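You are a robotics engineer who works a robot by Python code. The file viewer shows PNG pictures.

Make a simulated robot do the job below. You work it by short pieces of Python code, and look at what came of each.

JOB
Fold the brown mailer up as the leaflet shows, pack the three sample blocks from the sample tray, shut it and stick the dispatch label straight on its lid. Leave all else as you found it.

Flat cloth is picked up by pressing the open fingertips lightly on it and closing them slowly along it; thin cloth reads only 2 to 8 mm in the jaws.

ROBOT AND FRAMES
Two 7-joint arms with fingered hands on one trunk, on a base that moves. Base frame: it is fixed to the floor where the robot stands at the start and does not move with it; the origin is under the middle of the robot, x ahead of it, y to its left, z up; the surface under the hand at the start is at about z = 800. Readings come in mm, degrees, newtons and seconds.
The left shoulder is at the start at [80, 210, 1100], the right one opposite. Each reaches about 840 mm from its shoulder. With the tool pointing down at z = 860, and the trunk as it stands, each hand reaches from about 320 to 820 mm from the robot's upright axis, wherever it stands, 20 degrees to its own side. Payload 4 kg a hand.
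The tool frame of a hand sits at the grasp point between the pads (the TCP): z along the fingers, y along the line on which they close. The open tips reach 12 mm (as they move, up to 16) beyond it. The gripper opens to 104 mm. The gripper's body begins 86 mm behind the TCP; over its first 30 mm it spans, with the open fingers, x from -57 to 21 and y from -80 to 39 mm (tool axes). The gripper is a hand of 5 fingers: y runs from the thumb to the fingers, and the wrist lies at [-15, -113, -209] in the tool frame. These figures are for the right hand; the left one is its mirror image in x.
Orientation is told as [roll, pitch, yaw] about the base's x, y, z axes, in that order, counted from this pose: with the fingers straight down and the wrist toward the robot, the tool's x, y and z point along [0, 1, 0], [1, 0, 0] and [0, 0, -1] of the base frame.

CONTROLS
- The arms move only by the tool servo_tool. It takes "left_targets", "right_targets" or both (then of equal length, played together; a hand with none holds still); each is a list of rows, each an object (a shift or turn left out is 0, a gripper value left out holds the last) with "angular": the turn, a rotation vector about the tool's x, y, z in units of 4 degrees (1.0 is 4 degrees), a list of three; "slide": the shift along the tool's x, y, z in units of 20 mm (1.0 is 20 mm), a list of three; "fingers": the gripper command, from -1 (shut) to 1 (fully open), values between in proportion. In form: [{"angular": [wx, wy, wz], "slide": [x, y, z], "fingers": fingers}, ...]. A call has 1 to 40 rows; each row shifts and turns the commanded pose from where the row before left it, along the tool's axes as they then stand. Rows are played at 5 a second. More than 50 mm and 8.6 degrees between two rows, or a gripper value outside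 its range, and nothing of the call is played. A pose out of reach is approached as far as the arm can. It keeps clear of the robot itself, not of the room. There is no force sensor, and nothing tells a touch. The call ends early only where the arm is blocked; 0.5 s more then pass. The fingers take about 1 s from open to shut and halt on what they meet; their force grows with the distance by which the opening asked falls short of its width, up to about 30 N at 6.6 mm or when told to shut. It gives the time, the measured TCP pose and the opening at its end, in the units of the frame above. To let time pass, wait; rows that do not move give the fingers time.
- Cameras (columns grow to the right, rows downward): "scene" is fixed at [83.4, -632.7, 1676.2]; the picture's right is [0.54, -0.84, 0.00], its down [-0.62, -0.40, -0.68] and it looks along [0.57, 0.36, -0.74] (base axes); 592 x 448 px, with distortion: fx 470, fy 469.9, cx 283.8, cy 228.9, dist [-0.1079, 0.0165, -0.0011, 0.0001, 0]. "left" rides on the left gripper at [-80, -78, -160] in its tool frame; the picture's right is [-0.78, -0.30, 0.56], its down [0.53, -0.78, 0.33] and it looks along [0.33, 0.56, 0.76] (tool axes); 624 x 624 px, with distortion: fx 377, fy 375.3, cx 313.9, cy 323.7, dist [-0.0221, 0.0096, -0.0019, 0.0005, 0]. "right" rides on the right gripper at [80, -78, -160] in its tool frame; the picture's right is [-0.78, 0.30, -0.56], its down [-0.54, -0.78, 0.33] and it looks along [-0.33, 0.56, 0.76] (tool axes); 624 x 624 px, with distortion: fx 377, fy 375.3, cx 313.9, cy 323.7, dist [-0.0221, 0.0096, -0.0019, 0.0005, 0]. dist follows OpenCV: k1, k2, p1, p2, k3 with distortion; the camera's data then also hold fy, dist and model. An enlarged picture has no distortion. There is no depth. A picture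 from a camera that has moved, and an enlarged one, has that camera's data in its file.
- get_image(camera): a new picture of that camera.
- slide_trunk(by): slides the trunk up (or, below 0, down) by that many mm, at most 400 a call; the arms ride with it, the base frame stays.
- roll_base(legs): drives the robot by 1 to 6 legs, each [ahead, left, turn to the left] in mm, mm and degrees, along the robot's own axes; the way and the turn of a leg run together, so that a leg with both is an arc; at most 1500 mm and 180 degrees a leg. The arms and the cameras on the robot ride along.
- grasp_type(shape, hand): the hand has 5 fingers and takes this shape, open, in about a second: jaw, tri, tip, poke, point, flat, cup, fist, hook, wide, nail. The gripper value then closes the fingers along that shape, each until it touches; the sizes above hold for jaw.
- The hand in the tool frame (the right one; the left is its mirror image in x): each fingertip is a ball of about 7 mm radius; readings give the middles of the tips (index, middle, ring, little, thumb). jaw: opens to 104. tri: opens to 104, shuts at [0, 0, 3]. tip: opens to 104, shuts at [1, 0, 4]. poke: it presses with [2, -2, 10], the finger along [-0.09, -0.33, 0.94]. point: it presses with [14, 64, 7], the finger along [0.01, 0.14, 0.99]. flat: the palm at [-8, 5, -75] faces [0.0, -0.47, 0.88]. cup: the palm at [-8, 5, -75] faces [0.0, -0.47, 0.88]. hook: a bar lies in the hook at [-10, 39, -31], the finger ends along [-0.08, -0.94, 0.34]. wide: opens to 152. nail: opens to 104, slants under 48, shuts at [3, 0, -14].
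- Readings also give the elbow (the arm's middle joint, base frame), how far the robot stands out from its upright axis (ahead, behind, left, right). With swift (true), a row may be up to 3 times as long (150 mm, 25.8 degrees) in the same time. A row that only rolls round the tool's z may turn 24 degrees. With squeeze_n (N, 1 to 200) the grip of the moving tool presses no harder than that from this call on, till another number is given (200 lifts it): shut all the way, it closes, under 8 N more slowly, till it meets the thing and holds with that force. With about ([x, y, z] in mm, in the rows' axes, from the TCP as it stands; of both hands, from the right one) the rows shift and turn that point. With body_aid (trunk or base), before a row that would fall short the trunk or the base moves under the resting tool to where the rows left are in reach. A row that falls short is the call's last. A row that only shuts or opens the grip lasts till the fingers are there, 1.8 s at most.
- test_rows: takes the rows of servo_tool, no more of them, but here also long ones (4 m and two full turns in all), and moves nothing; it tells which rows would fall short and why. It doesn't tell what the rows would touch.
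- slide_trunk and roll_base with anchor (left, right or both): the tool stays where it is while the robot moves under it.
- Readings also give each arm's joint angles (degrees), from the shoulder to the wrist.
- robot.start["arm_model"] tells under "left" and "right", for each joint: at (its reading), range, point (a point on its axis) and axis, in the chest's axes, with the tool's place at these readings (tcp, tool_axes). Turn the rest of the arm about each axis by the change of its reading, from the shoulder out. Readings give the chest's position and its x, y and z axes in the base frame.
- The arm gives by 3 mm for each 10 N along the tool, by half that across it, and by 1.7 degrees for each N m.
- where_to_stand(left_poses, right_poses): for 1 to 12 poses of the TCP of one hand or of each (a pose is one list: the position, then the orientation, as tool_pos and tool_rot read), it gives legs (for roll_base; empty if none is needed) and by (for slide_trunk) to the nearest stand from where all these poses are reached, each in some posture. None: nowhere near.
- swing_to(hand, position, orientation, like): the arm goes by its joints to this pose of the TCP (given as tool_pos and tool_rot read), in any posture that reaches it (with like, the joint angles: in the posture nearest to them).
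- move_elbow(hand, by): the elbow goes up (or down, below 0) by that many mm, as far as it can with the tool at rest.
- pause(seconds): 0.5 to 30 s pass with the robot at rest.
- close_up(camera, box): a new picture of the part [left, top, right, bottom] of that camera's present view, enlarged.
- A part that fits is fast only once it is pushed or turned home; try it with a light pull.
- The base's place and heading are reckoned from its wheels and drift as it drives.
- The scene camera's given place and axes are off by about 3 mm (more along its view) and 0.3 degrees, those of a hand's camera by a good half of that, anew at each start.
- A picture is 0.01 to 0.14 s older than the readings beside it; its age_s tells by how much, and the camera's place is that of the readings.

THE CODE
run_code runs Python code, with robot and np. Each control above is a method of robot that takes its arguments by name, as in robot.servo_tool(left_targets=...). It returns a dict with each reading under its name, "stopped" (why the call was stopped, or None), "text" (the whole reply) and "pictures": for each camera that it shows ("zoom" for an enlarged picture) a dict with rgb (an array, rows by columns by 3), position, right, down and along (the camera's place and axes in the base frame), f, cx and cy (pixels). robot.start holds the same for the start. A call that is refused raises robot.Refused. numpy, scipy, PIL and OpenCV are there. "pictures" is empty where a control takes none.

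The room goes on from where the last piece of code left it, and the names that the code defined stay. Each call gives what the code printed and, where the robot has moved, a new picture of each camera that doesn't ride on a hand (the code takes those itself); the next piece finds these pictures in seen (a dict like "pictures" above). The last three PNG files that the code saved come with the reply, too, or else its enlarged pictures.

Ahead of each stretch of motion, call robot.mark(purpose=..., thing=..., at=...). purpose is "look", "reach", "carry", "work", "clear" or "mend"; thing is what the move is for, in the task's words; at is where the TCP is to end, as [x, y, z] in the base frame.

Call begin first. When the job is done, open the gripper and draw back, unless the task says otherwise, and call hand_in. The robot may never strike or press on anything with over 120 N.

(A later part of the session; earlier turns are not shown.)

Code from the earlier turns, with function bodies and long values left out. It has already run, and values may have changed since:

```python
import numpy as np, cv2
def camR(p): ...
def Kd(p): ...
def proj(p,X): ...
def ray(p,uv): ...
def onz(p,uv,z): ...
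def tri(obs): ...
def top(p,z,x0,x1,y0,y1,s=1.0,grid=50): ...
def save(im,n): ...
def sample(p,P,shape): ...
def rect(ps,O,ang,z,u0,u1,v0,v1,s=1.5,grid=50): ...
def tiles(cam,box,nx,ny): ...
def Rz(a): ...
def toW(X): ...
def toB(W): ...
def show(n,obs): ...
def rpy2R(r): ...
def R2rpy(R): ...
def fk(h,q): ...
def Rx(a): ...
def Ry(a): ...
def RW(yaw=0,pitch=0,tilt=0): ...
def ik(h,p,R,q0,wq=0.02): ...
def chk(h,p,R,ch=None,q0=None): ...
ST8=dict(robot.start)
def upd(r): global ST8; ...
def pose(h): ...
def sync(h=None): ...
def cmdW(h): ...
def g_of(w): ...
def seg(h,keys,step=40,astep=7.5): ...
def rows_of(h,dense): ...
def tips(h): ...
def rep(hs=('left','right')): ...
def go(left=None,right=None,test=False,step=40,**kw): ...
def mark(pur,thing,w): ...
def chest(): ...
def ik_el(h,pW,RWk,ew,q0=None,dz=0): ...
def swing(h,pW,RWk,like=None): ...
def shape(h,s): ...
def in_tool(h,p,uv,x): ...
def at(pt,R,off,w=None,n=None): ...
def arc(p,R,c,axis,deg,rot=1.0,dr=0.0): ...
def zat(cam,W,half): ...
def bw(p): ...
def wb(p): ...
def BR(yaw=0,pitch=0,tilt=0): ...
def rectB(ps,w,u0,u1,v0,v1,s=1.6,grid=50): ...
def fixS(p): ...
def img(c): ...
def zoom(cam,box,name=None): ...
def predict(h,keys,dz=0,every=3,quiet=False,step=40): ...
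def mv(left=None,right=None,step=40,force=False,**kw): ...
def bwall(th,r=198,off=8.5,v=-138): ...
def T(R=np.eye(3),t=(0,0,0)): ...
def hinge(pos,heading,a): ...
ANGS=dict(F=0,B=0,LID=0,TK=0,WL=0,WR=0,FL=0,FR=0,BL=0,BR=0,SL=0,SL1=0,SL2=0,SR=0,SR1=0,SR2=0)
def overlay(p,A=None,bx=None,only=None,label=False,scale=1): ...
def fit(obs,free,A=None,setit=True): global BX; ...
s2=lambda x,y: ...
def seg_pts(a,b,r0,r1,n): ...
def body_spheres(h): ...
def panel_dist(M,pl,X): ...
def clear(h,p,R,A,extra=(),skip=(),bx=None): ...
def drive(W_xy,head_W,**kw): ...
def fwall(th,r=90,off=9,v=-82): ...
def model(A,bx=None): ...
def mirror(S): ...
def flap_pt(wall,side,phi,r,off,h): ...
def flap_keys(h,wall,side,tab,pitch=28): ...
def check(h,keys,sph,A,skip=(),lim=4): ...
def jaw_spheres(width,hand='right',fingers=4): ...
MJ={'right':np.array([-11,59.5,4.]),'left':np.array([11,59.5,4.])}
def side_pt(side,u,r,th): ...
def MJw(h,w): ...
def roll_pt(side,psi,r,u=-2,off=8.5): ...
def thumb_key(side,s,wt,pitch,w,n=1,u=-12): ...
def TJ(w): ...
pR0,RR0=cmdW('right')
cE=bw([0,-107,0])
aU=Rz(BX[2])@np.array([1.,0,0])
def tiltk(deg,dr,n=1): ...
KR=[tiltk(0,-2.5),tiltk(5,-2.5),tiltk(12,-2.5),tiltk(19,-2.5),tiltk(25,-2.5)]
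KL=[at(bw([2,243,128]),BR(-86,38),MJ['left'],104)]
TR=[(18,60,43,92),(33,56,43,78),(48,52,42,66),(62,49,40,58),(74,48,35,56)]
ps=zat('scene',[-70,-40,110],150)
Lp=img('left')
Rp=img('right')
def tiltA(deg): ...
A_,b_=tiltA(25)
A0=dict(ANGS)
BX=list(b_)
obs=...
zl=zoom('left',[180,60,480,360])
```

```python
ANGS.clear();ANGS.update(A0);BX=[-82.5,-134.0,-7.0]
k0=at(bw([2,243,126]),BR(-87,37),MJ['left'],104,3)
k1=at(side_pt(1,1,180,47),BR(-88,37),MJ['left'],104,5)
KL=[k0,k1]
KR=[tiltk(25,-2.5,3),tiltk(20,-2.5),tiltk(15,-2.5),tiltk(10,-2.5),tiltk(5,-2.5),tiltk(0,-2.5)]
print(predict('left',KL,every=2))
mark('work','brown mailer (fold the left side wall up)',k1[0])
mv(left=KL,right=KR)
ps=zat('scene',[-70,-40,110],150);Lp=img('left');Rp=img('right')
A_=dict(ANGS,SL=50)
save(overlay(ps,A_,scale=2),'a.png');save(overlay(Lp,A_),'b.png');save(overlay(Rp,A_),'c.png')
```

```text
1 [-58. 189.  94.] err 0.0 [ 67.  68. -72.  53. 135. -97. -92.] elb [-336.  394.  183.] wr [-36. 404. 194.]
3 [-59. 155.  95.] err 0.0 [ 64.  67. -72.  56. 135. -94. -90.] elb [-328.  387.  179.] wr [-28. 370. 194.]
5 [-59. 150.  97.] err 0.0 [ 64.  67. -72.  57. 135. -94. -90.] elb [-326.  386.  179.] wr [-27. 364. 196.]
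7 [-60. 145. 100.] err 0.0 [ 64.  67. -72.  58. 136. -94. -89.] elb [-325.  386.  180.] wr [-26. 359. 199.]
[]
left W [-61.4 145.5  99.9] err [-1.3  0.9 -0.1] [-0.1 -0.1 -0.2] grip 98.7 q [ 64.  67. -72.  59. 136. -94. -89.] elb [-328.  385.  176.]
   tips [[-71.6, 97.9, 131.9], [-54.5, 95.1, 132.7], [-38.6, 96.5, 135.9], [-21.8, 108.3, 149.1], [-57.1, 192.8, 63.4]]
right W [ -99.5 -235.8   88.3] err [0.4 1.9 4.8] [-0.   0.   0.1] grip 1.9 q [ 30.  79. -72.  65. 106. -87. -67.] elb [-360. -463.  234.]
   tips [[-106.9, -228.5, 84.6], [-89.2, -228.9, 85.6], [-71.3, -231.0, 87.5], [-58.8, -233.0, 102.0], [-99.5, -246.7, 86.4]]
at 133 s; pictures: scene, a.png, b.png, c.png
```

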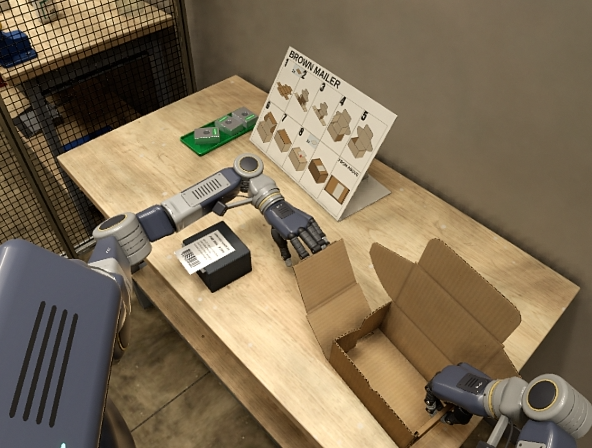

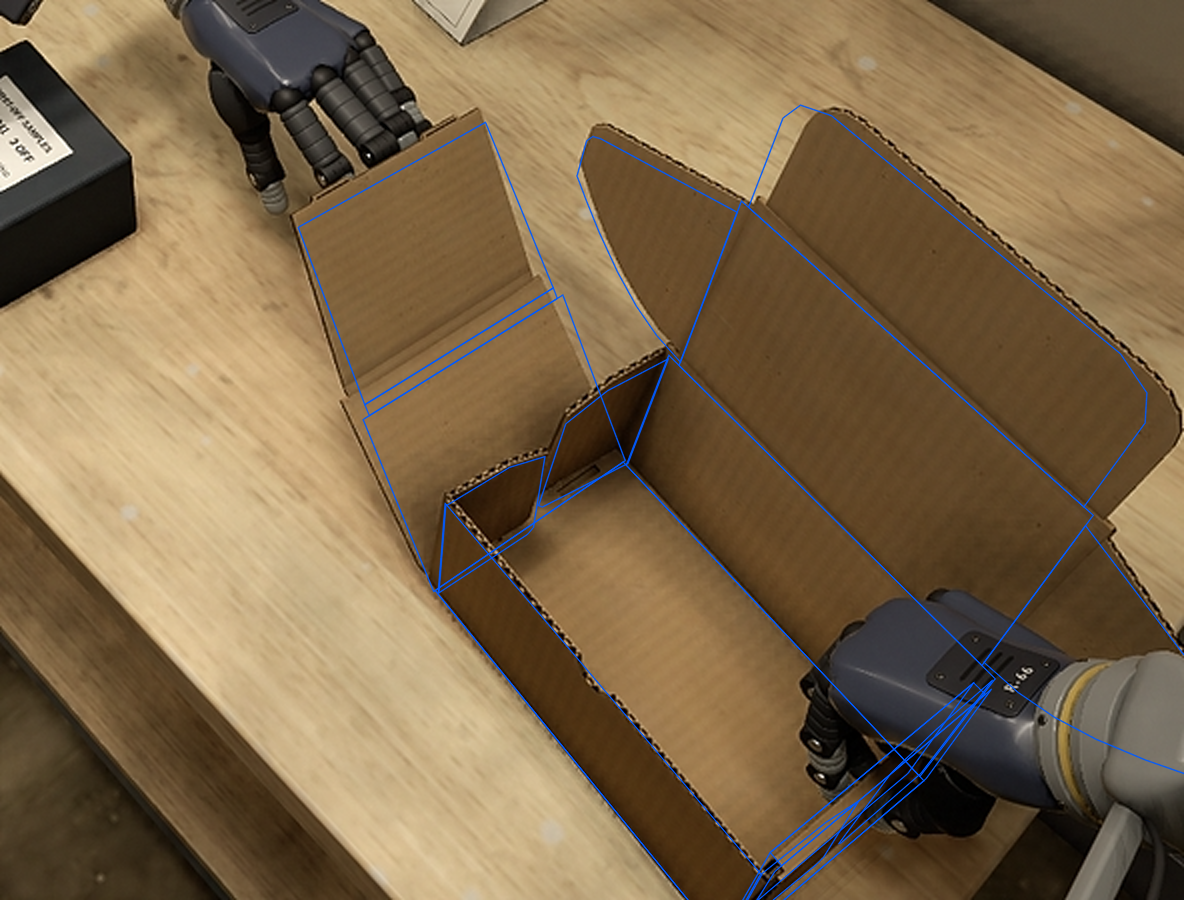

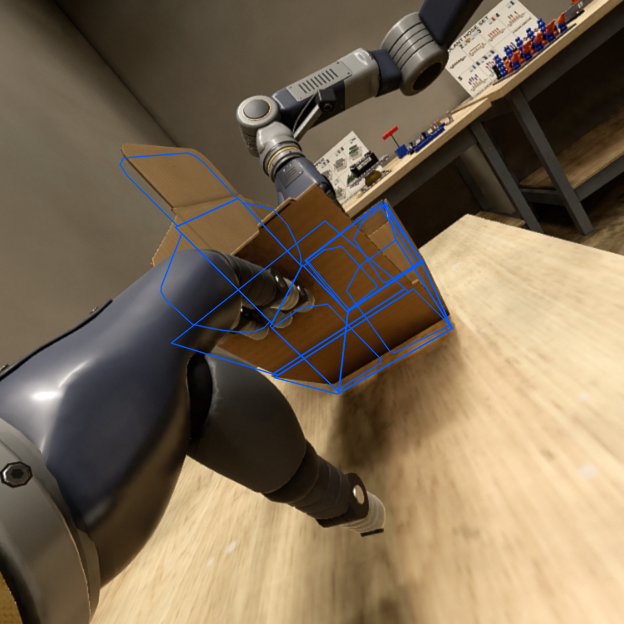

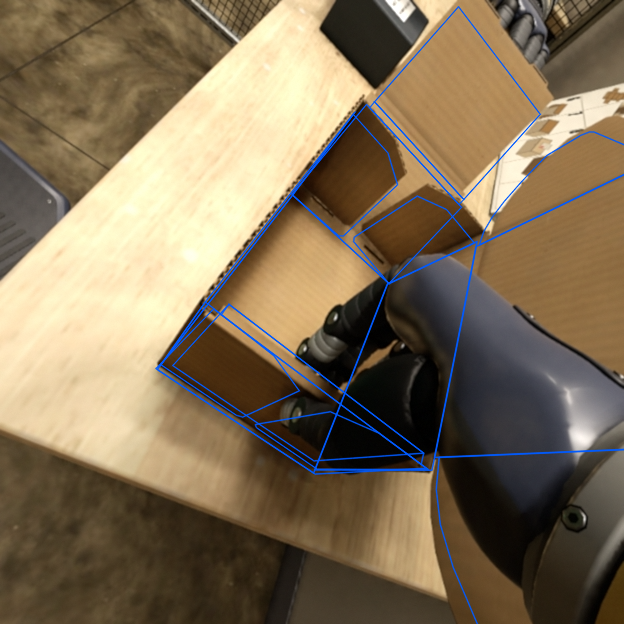

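```python
A0=dict(ANGS);B0=list(BX)
ANGS.update(SL=40,SL1=5,SL2=5)
obs=[(ps,'SL2',2,s2(292,217)),(ps,'SL2',1,s2(478,108)),(ps,'SL',2,s2(341,401)),(ps,'LID',2,s2(757,198)),(ps,'F',1,s2(446,495)),(ps,'base',3,s2(433,588)),(ps,'B',2,s2(672,345)),(ps,'base',2,s2(622,451)),(ps,'F',2,s2(757,872)),
 (Rp,'F',1,(363,97)),(Rp,'B',2,(483,232)),(Rp,'base',0,(156,368)),(Rp,'F',2,(203,303)),(Lp,'SL2',2,(317,183)),(Lp,'F',1,(384,200))]
fit(obs,['u','v','th','rx','w','SL','SL1','B','F'])
save(overlay(ps,scale=2),'a.png');save(overlay(Lp,scale=2),'b.png');save(overlay(Rp,scale=2),'c.png')
```

```text
{'u': np.float64(-86.9), 'v': np.float64(-134.4), 'th': np.float64(-6.3), 'rx': np.float64(2.4), 'w': np.float64(13.8), 'SL': np.float64(38.6), 'SL1': np.float64(12.7), 'B': np.float64(85.7), 'F': np.float64(87.1)} res mm [ 0.9  1.   1.9  1.4  2.1  3.3  0.9  0.9  8.6  5.8  8.2  2.4  2.7  0.7
 14.5]
at 133 s; pictures: a.png, b.png, c.png
```

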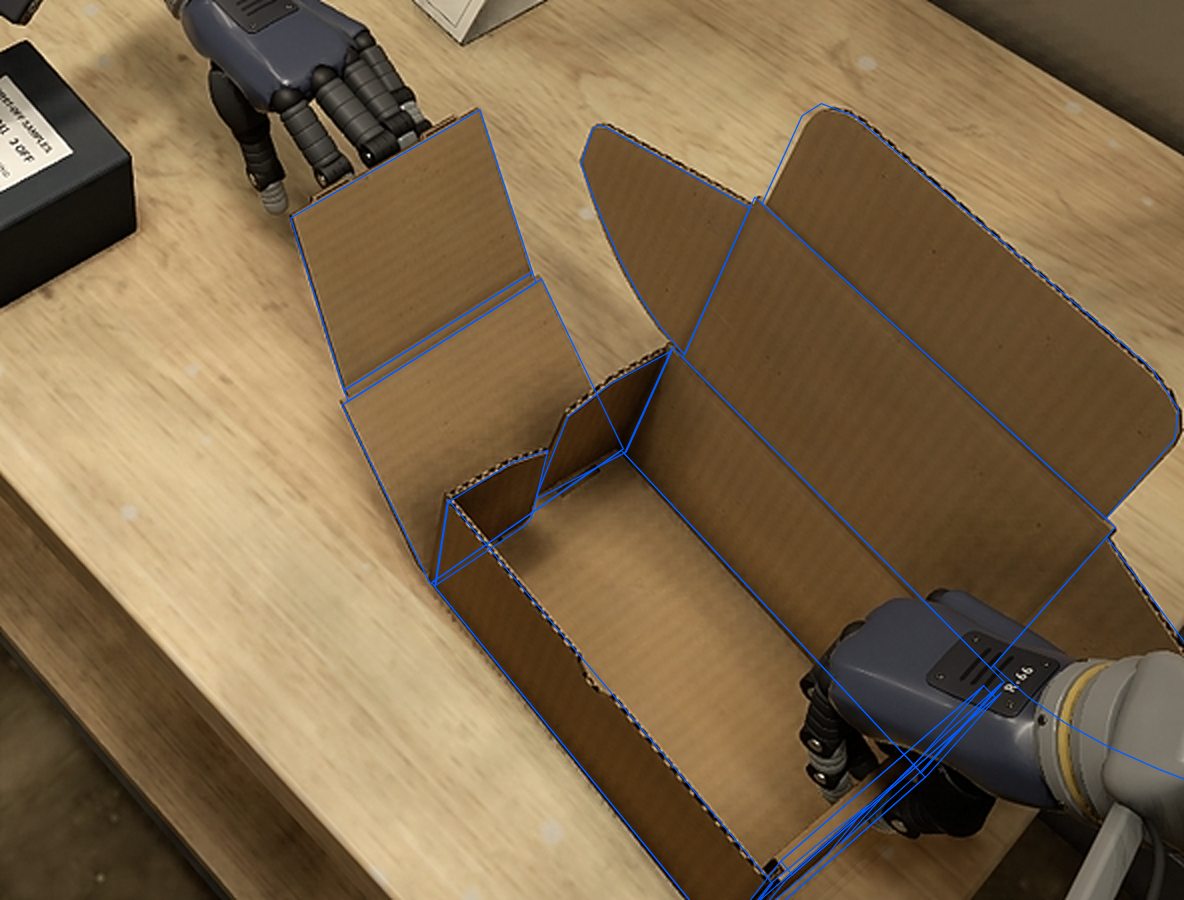

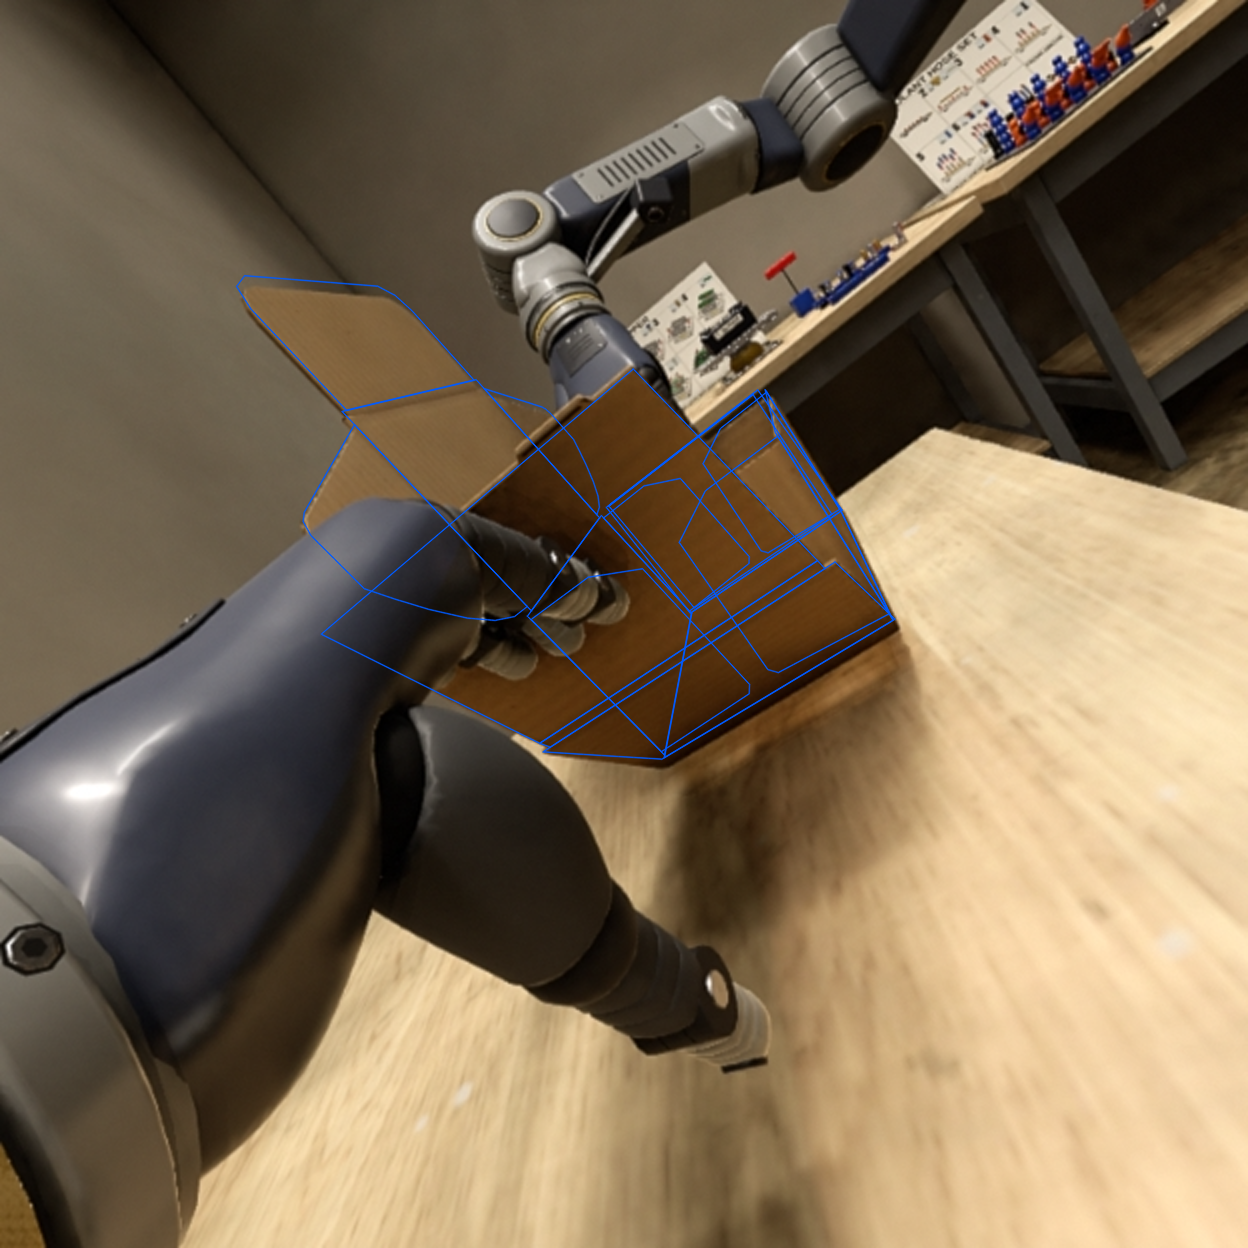

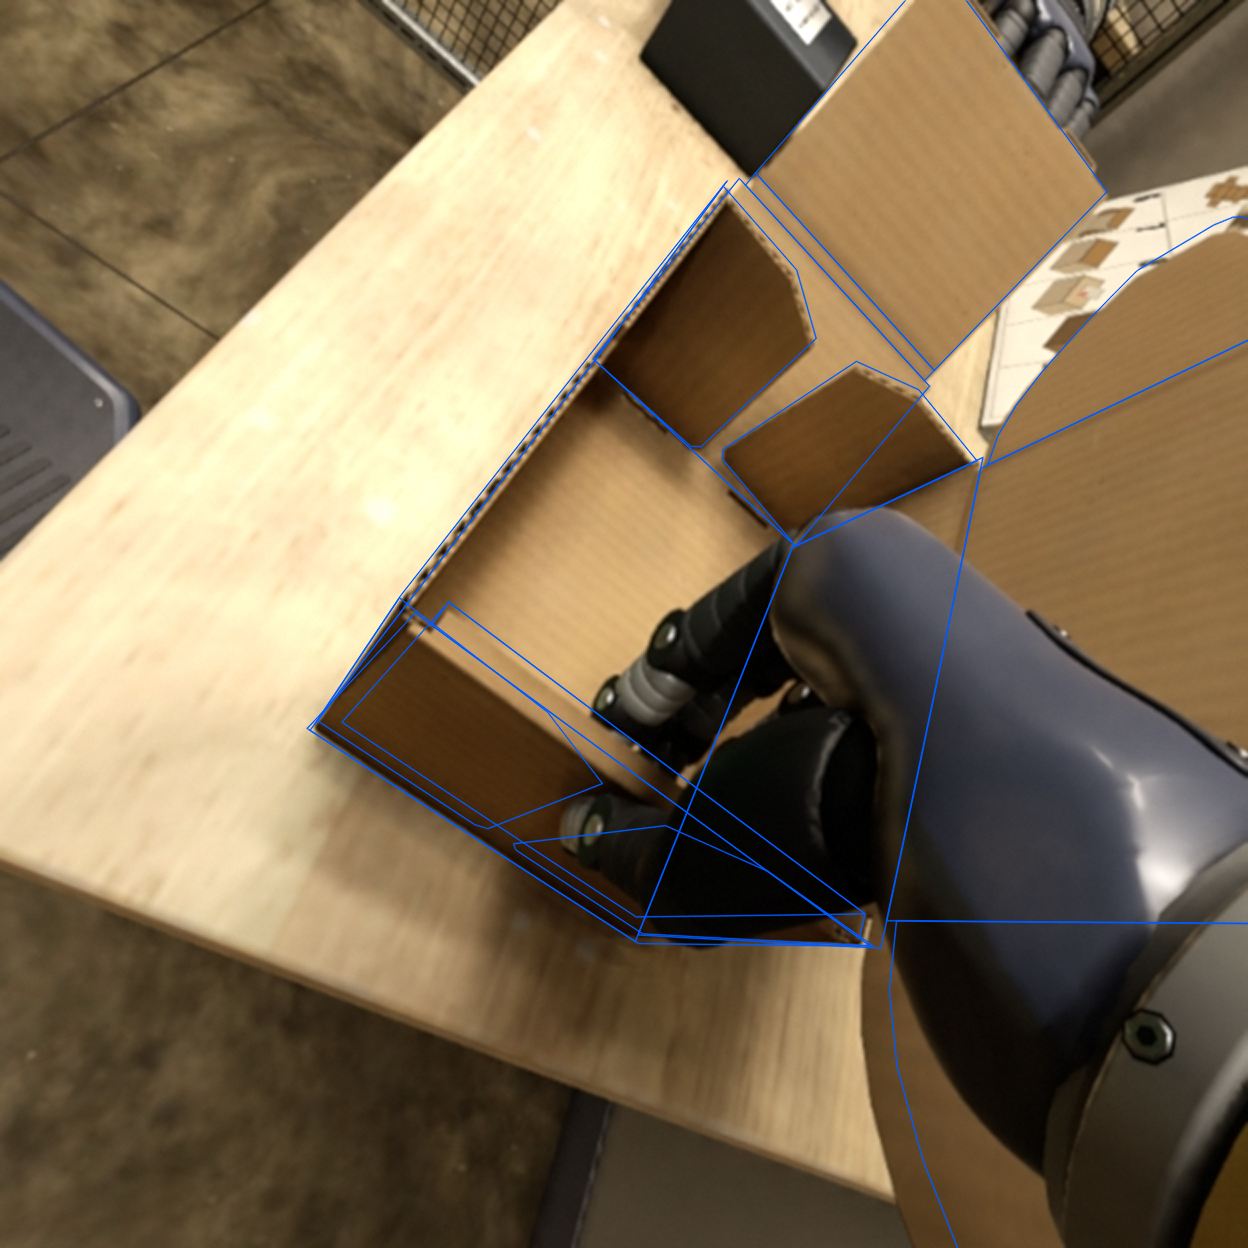

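```python
ANGS.update(rx=0,w=0);BX=[-84.0,-133.0,-6.6]
KL=[at(side_pt(1,u,r,th),BR(yw,pt),MJ['left'],104,1) for u,r,th,yw,pt in [(1,180,53,-88,37),(0,179,60,-88,37),(0,176,70,-89,36),(-1,172,80,-90,35),(-2,169,88,-90,35)]]
KR=[tiltk(-1,-2.5),tiltk(-2,-2.5),tiltk(-2.5,-2.5)]
print(predict('left',KL,every=1))
mark('work','brown mailer (fold the left side wall up)',KL[-1][0])
mv(left=KL,right=KR)
ps=zat('scene',[-70,-40,110],150);Lp=img('left');Rp=img('right')
A_=dict(ANGS,SL=85,SL1=12,SL2=5)
save(overlay(ps,A_,scale=2),'a.png');save(overlay(Lp,A_,scale=2),'b.png');save(overlay(Rp,A_,scale=2),'c.png')
```

```text
0 [-65. 131. 112.] err 0.0 [ 65.  67. -72.  63. 136. -91. -86.] elb [-329.  390.  180.] wr [-33. 346. 211.]
1 [-68. 113. 123.] err 0.0 [ 65.  68. -72.  67. 136. -88. -83.] elb [-327.  390.  181.] wr [-36. 327. 222.]
2 [-71.  84. 135.] err 0.0 [ 63.  69. -72.  70. 135. -84. -80.] elb [-317.  386.  186.] wr [-35. 297. 237.]
3 [-74.  55. 140.] err 0.0 [ 60.  69. -73.  73. 135. -81. -77.] elb [-307.  380.  190.] wr [-35. 265. 246.]
4 [-78.  31. 139.] err 0.0 [ 59.  69. -74.  75. 134. -77. -75.] elb [-302.  374.  188.] wr [-39. 241. 245.]
[]
left W [-79.   32.3 141. ] err [-0.9  1.   2. ] [-0.2  0.1 -0.3] grip 98.6 q [ 59.  69. -73.  76. 134. -78. -75.] elb [-308.  371.  186.]
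   tips [[-90.7, -16.0, 171.4], [-73.9, -19.5, 172.4], [-57.7, -18.6, 175.4], [-40.6, -7.7, 189.0], [-73.3, 80.6, 106.1]]
right W [-100.6 -232.8   87.5] err [-1.2  1.3  4.1] [ 0.2  0.  -0.1] grip 1.7 q [ 29.  80. -73.  65. 105. -87. -65.] elb [-357. -460.  241.]
   tips [[-108.0, -225.6, 83.6], [-90.3, -226.0, 84.5], [-72.6, -228.0, 85.9], [-58.4, -229.1, 99.3], [-100.7, -243.8, 86.0]]
at 134 s; pictures: scene, a.png, b.png, c.png
```

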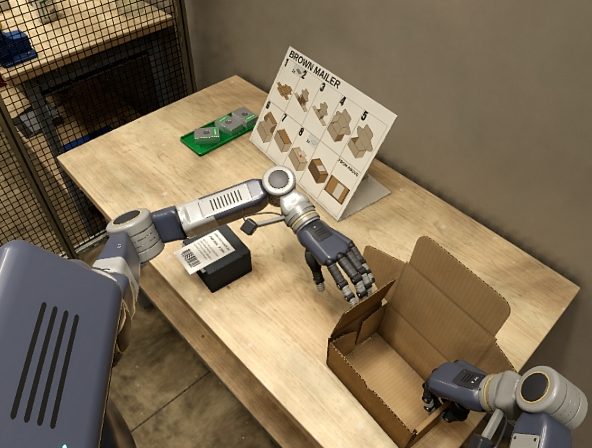

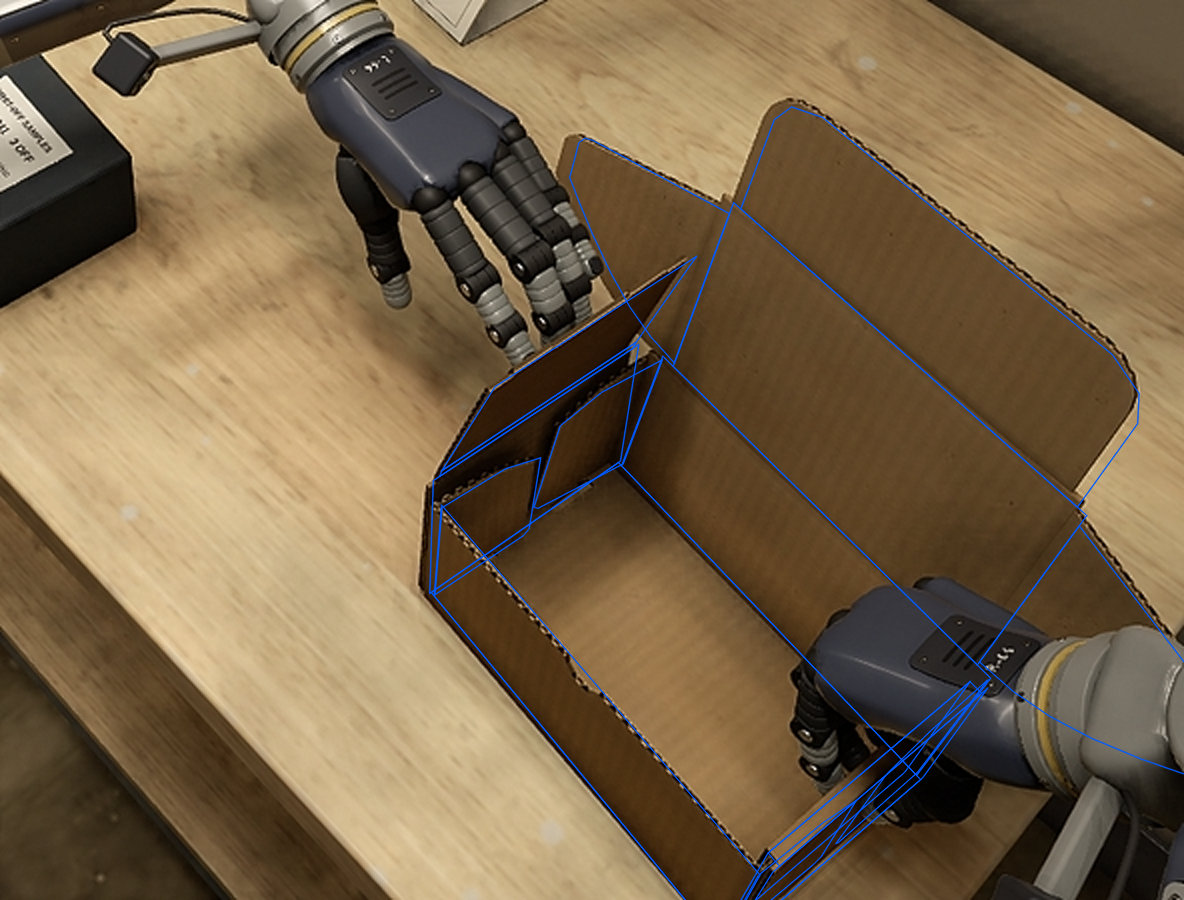

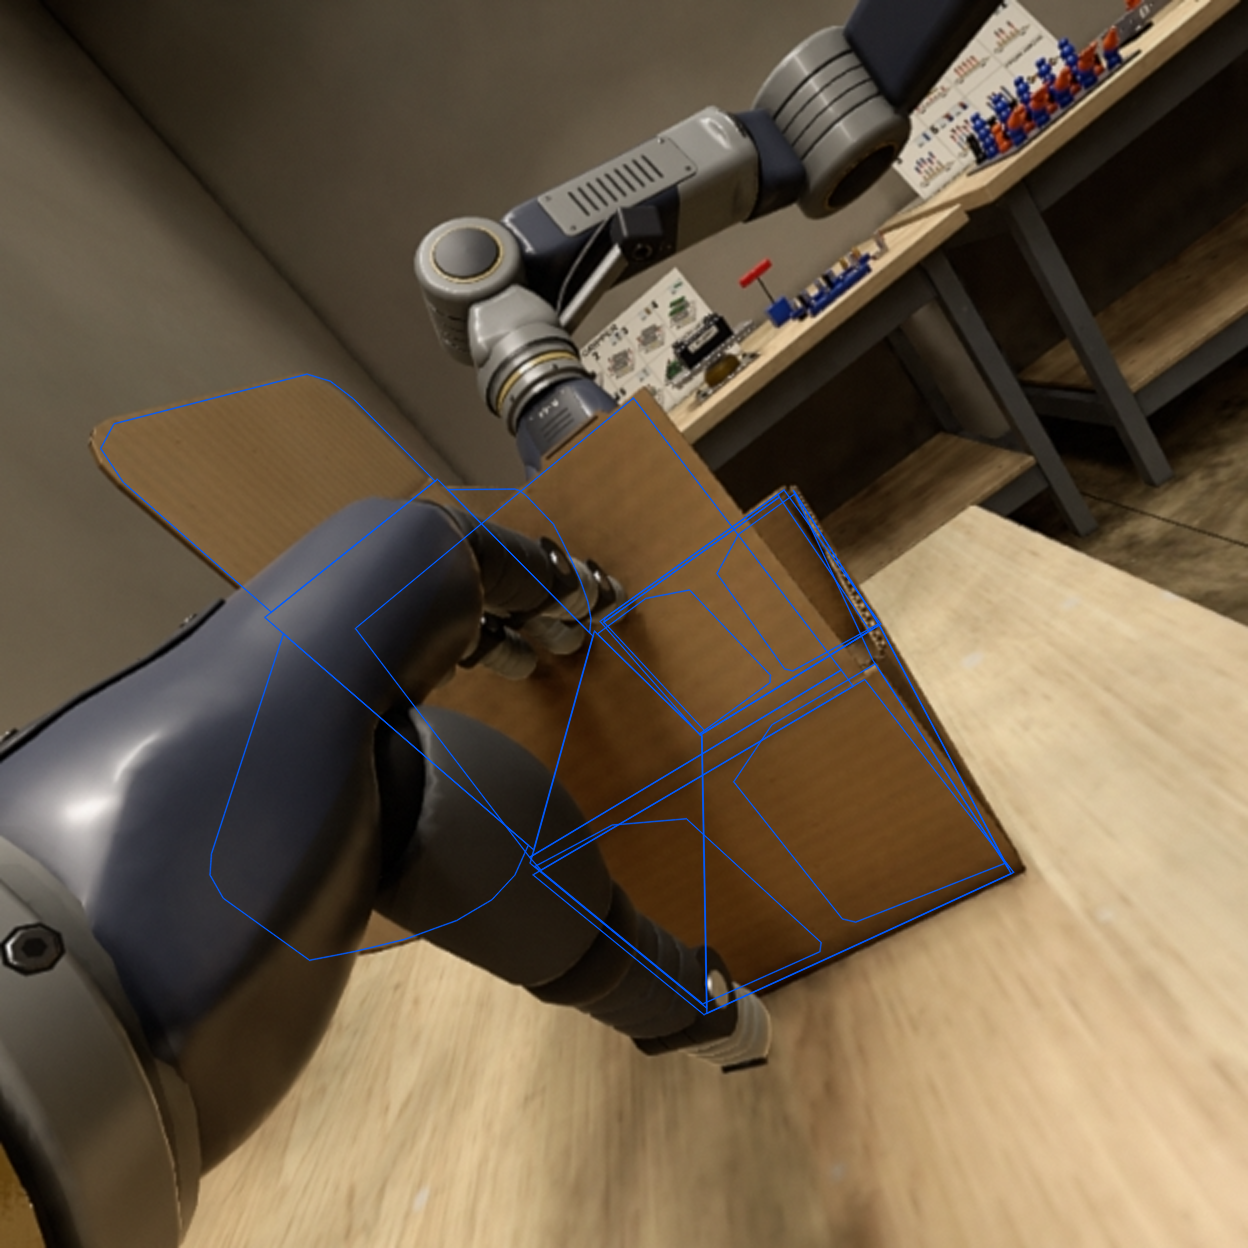

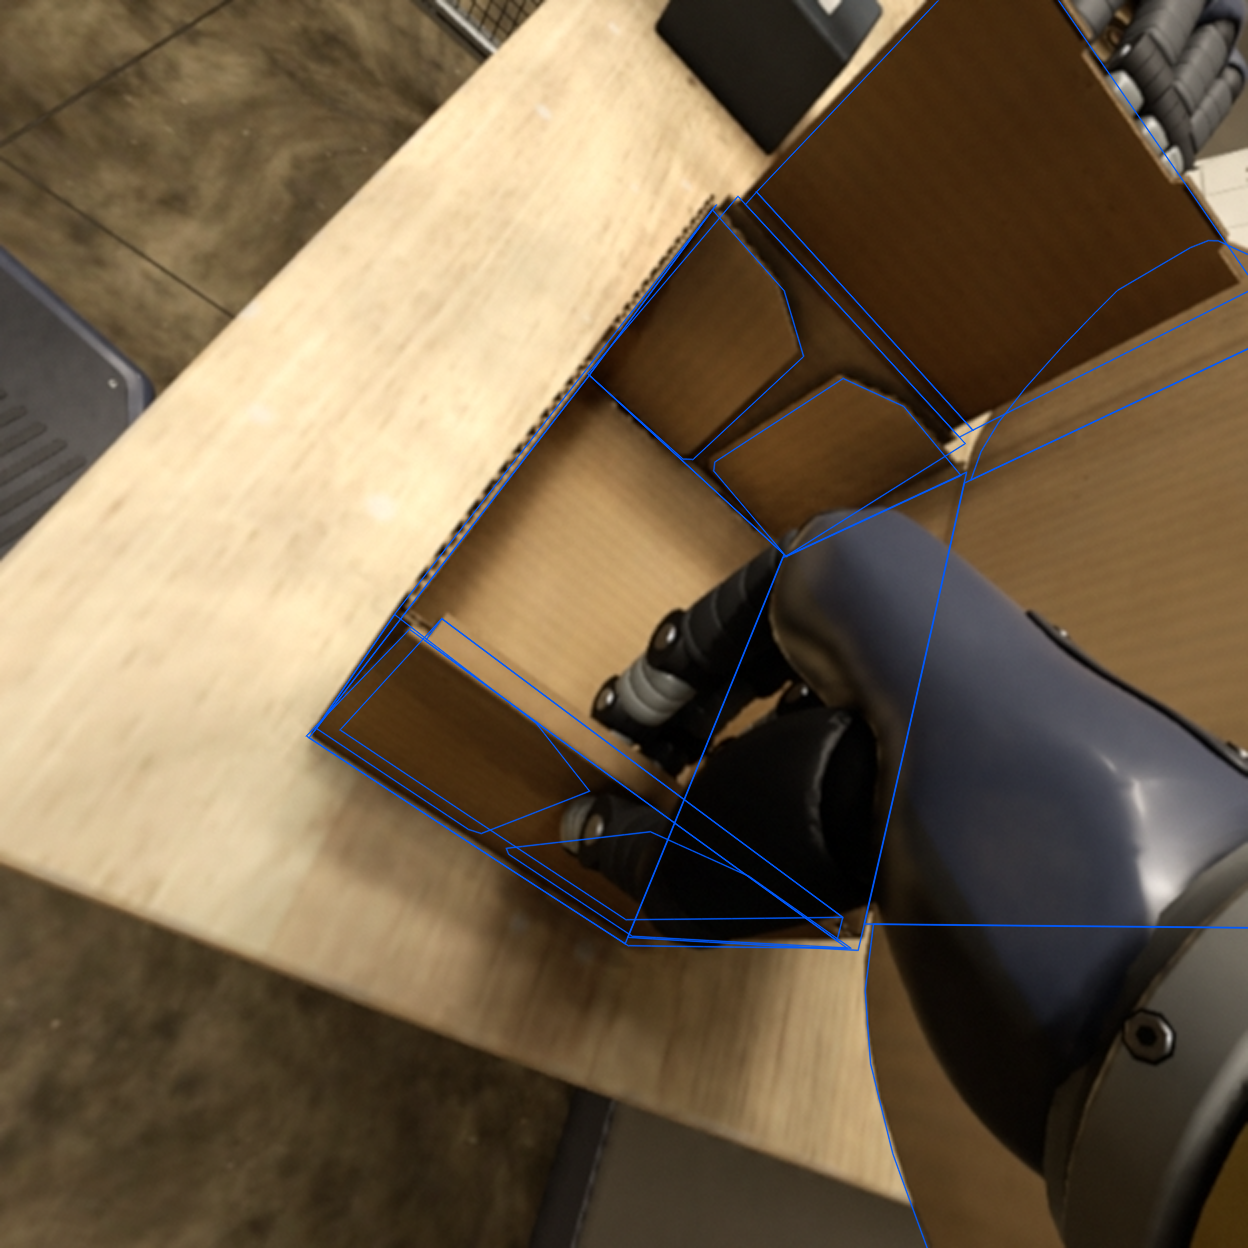

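```python
ANGS.update(SL=85,SL1=12,SL2=5)
obs=[(ps,'SL2',2,s2(489,389)),(ps,'SL2',1,s2(690,257)),(ps,'SL',2,s2(427,486)),(ps,'LID',2,s2(724,196)),(ps,'LID',1,s2(1084,502)),(ps,'F',1,s2(436,500)),(ps,'base',3,s2(421,588)),(ps,'B',2,s2(654,352)),(ps,'F',2,s2(752,866)),
 (Rp,'F',1,s2(717,200)),(Rp,'base',0,s2(313,737)),(Rp,'F',2,s2(405,606)),(Lp,'SL2',2,s2(643,388)),(Lp,'base',3,s2(1022,870))]
fit(obs,['u','v','th','SL','SL1','B','F'])
TR=[(18,60,35,92),(33,56,36,78),(48,52,36,66),(62,49,36,58),(74,48,33,56)]
KL=[at(roll_pt(1,psi,r),BR(-90,pt),MJw('left',w),w,1) for psi,r,pt,w in TR]
KL+=[thumb_key(1,116.5,wt,pt,56) for wt,pt in [(86,27),(81,19),(76,11),(69,4),(60,0)]]
print(predict('left',KL,every=1))
for k in KL: print(wb(k[0]+k[1]@MJw('left',k[2])).round(),wb(k[0]+k[1]@TJ(k[2])).round())
```

```text
{'u': np.float64(-85.6), 'v': np.float64(-129.2), 'th': np.float64(-5.9), 'SL': np.float64(87.0), 'SL1': np.float64(9.8), 'B': np.float64(84.7), 'F': np.float64(88.2)} res mm [0.4 0.4 0.9 1.3 1.3 1.  2.  0.4 2.4 1.  2.7 0.6 0.7 1.9]
0 [-84.  13. 138.] err 0.0 [ 58.  68. -74.  79. 132. -74. -73.] elb [-302.  371.  183.] wr [-47. 223. 245.]
1 [-86.  -6. 133.] err 0.0 [ 56.  66. -74.  79. 132. -71. -73.] elb [-297.  364.  176.] wr [-49. 206. 236.]
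2 [-88. -21. 126.] err 0.0 [ 55.  66. -75.  80. 131. -69. -73.] elb [-294.  359.  173.] wr [-51. 191. 229.]
3 [-89. -32. 118.] err 0.0 [ 54.  65. -76.  80. 130. -68. -73.] elb [-292.  354.  169.] wr [-52. 181. 221.]
4 [-89. -37. 111.] err 0.0 [ 53.  66. -77.  80. 128. -66. -72.] elb [-286.  353.  176.] wr [-53. 170. 225.]
5 [-89. -42. 104.] err 0.0 [ 51.  70. -79.  81. 125. -64. -67.] elb [-273.  352.  195.] wr [-54. 151. 239.]
6 [-89. -45.  95.] err 0.0 [ 49.  75. -82.  82. 121. -63. -62.] elb [-259.  348.  220.] wr [-56. 128. 256.]
7 [-89. -46.  85.] err 0.0 [ 45.  80. -85.  83. 117. -63. -56.] elb [-244.  339.  246.] wr [-59. 103. 269.]
8 [-89. -47.  74.] err 0.0 [ 42.  83. -88.  82. 114. -63. -51.] elb [-231.  326.  265.] wr [-61.  78. 275.]
9 [-89. -47.  62.] err 0.0 [ 40.  85. -90.  82. 112. -63. -49.] elb [-224.  318.  273.] wr [-63.  64. 272.]
[(2, 'elbow', array([-294.,  359.,  173.])), (3, 'elbow', array([-292.,  354.,  169.]))]
[ -2.  96. 165.] [-13. 184. 105.]
[ -2.  82. 157.] [-13. 158. 104.]
[ -2.  72. 147.] [-13. 138. 101.]
[ -2.  65. 136.] [-13. 125.  95.]
[ -2.  60. 127.] [-13. 120.  90.]
[ -1.  53. 116.] [-12. 116.  86.]
[ -1.  49. 102.] [-12. 116.  81.]
[-1. 47. 88.] [-12. 116.  76.]
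[-1. 46. 72.] [-12. 116.  69.]
[-1. 46. 58.] [-12. 116.  60.]
at 134 s; pictures: none, as the robot has not moved
```

```python
TR=[(18,60,35,92),(33,56,35,78),(48,52,34,66),(62,49,33,58),(74,48,31,56)]
KL=[at(roll_pt(1,psi,r),BR(-90,pt),MJw('left',w),w,1) for psi,r,pt,w in TR]
KL+=[thumb_key(1,116.5,wt,pt,56) for wt,pt in [(86,26),(81,19),(76,11),(69,4),(60,0)]]
mark('work','brown mailer (roll the left inner wall in)',KL[-1][0])
mv(left=KL)
ps=zat('scene',[-70,-60,80],110);Lp=img('left');Rp=img('right')
A_=dict(ANGS,SL=90,SL1=70,SL2=65)
save(overlay(ps,A_,scale=2),'a.png');save(overlay(Lp,A_,scale=2),'b.png');save(overlay(Rp,A_,scale=2),'c.png')
```

```text
left W [-90.  -49.1  62.1] err [-0.8 -1.7 -0.3] [ 0.2 -0.  -0.2] grip 56.7 q [ 40.  85. -90.  82. 112. -62. -49.] elb [-228.  316.  276.]
   tips [[-99.9, -83.4, 57.7], [-82.5, -86.6, 57.8], [-65.4, -86.2, 61.9], [-52.2, -90.0, 73.5], [-86.1, -13.4, 58.7]]
at 137 s; pictures: scene, a.png, b.png, c.png
```

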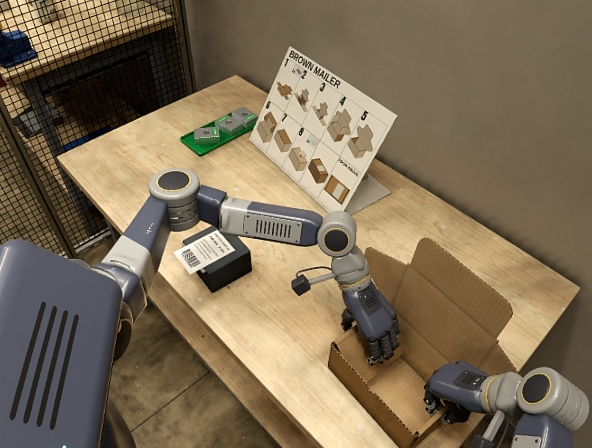

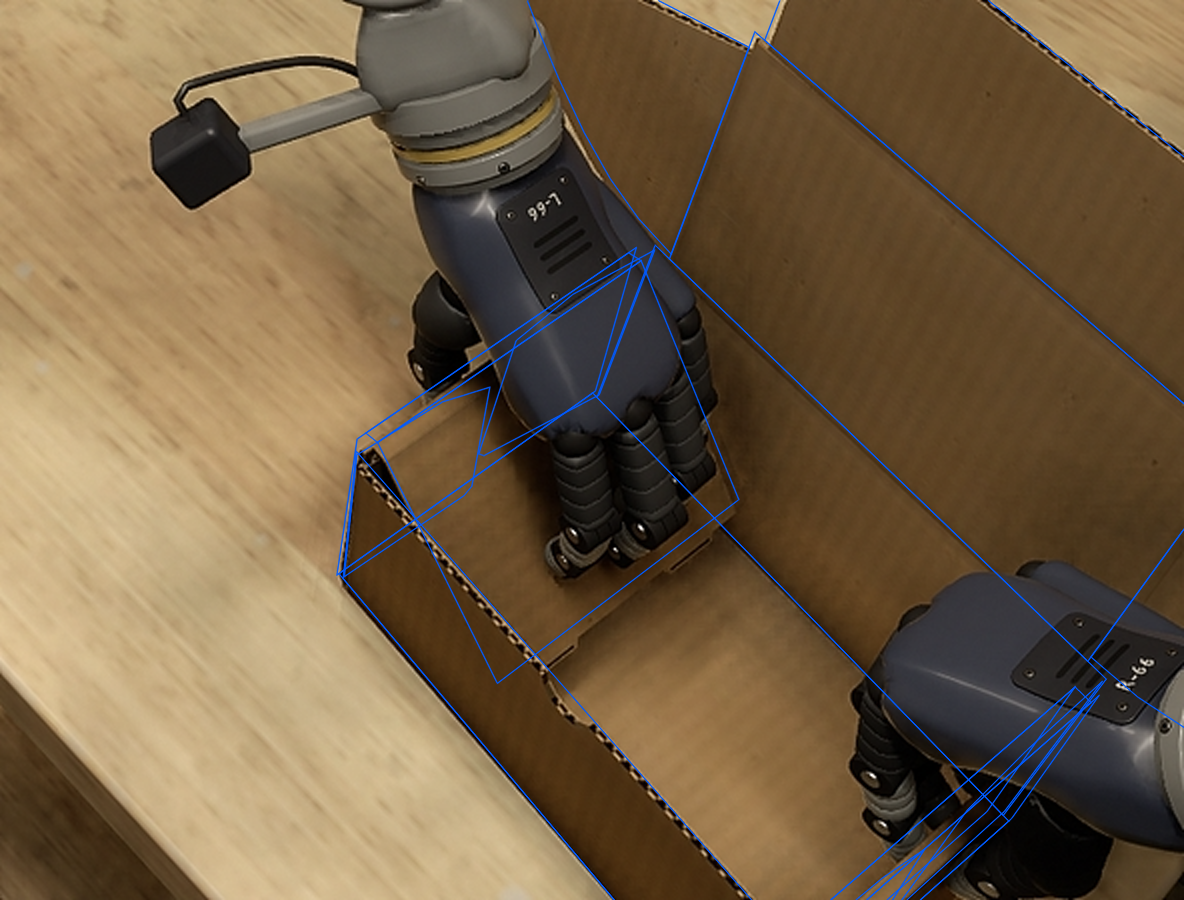

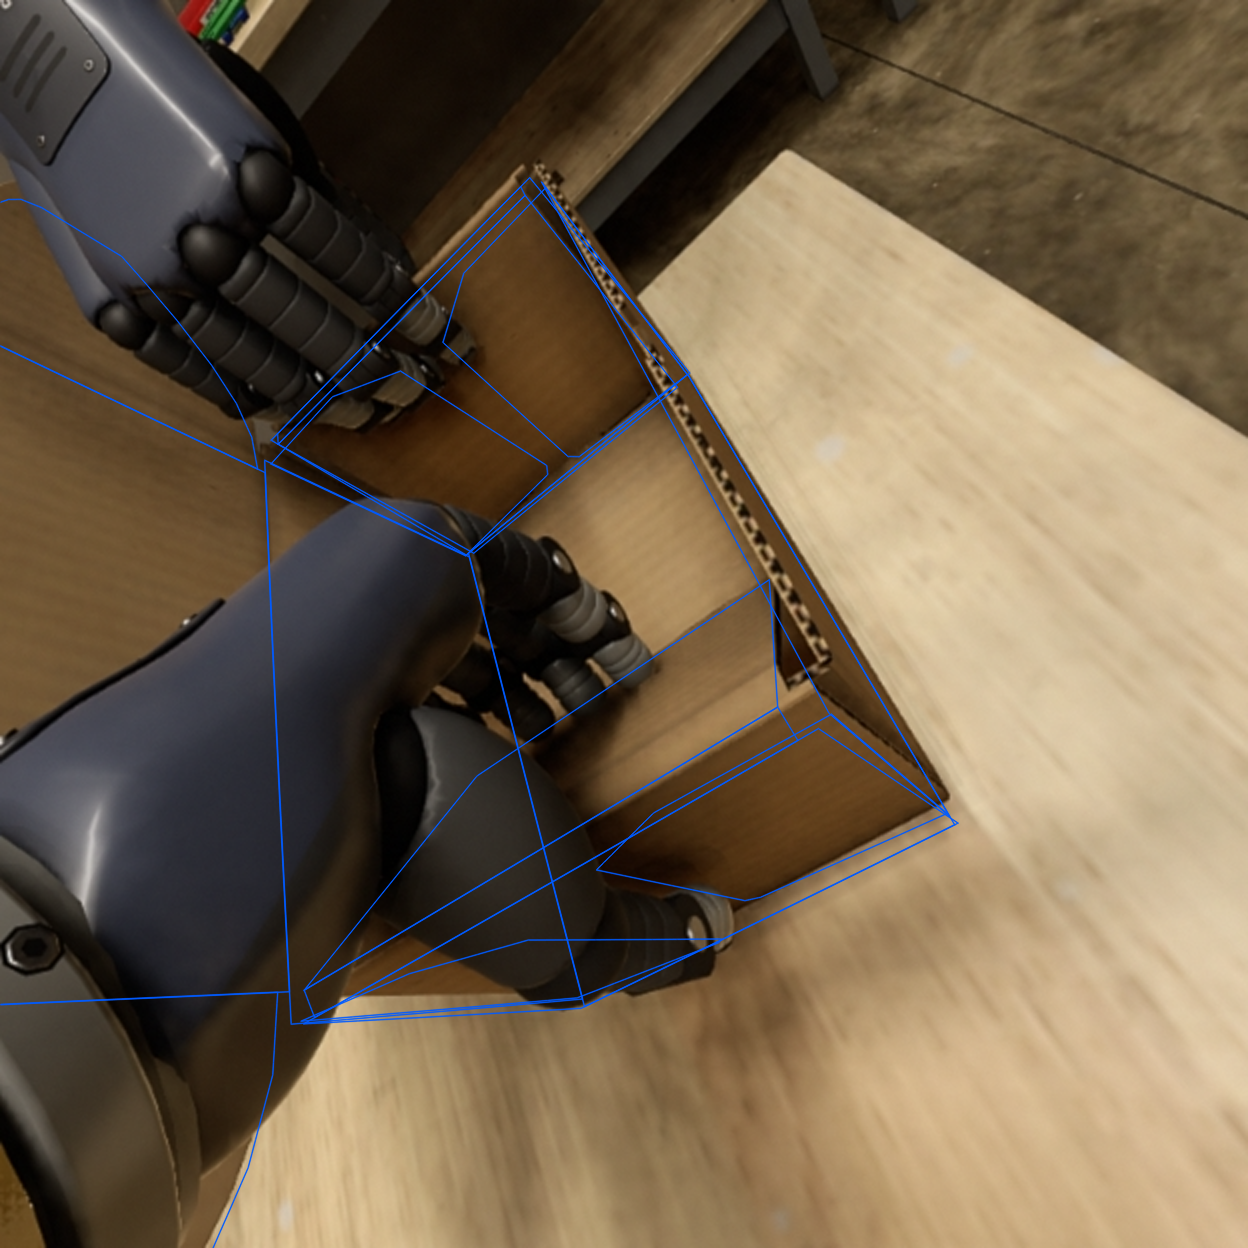

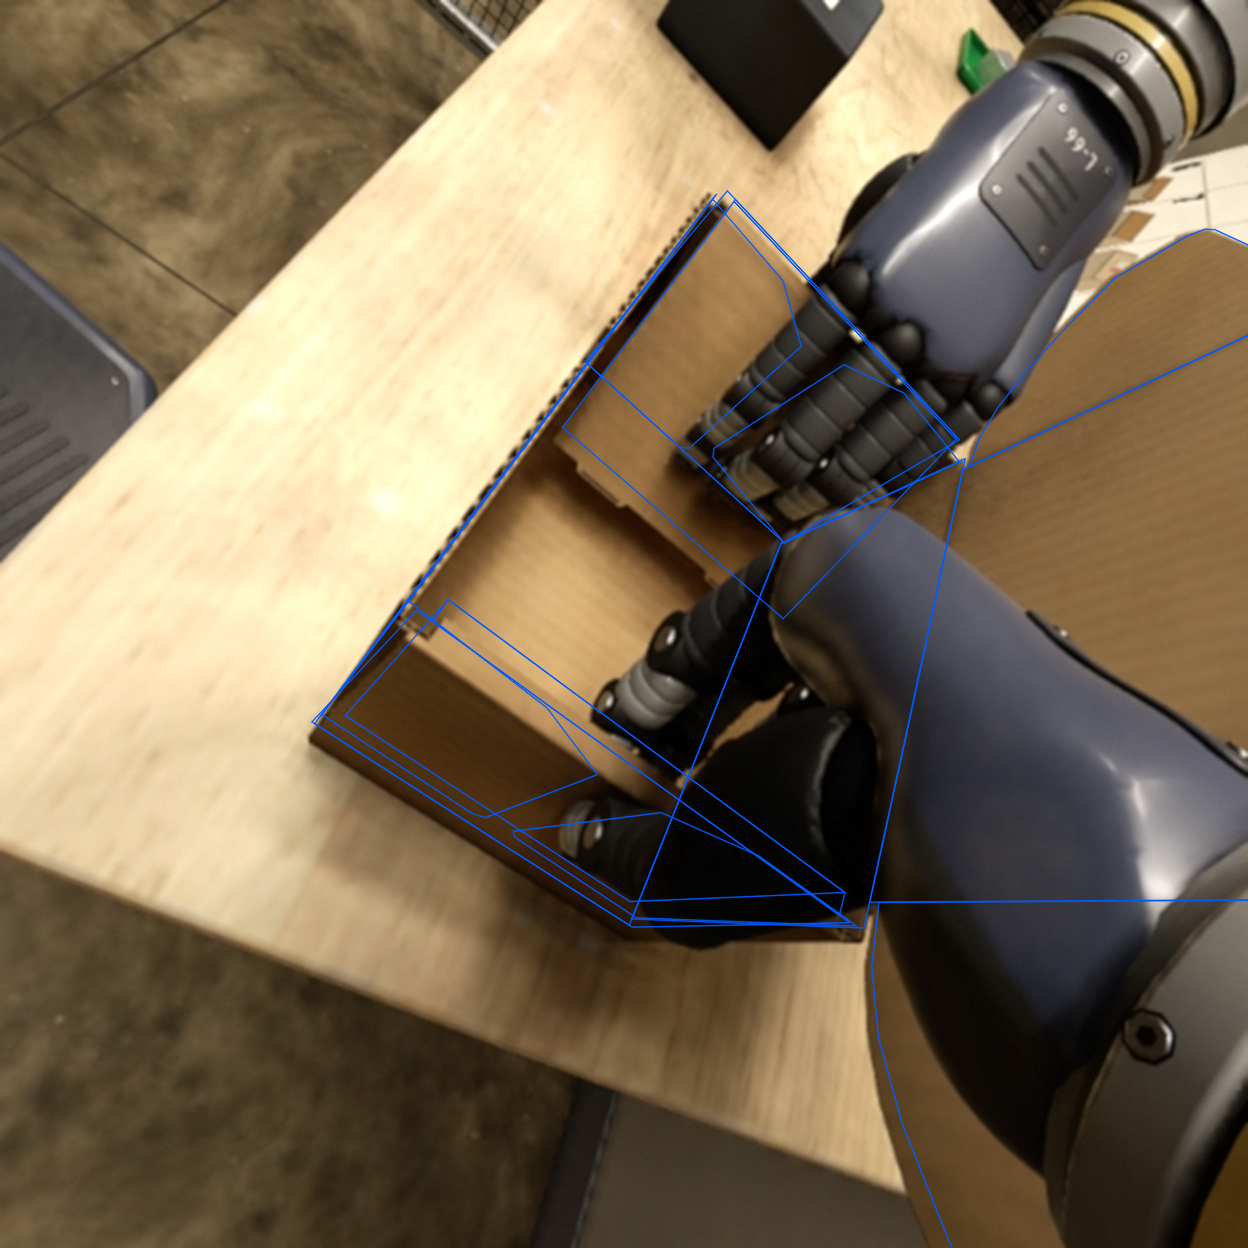

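```python
KL=[thumb_key(1,114,wt,0,w,2) for wt,w in [(56,45),(52,34),(49,23),(47,13),(46,7)]]
KL+=[thumb_key(1,113.5,46,0,0,1)]
mark('work','brown mailer (press the left inner wall into its slots)',KL[-1][0])
mv(left=KL,squeeze_n=28)
print(ST8['left_grip_width'])
ps=zat('scene',[-70,-60,80],110);Lp=img('left');Rp=img('right')
A_=dict(ANGS,SL=90,SL1=90,SL2=90)
save(overlay(ps,A_,scale=2),'a.png');save(overlay(Lp,A_,scale=2),'b.png');save(overlay(Rp,A_,scale=2),'c.png')
```

```text
left W [-88.4 -26.9  52.1] err [-1.7 -4.5  3.7] [-0.6 -0.1 -0.1] grip 25.7 q [ 44.  85. -91.  83. 114. -63. -53.] elb [-240.  334.  268.]
   tips [[-96.3, -46.4, 48.5], [-79.9, -48.7, 49.0], [-63.4, -49.6, 52.0], [-47.8, -49.4, 63.5], [-87.4, -14.7, 50.8]]
25.7
at 140 s; pictures: scene, a.png, b.png, c.png
```

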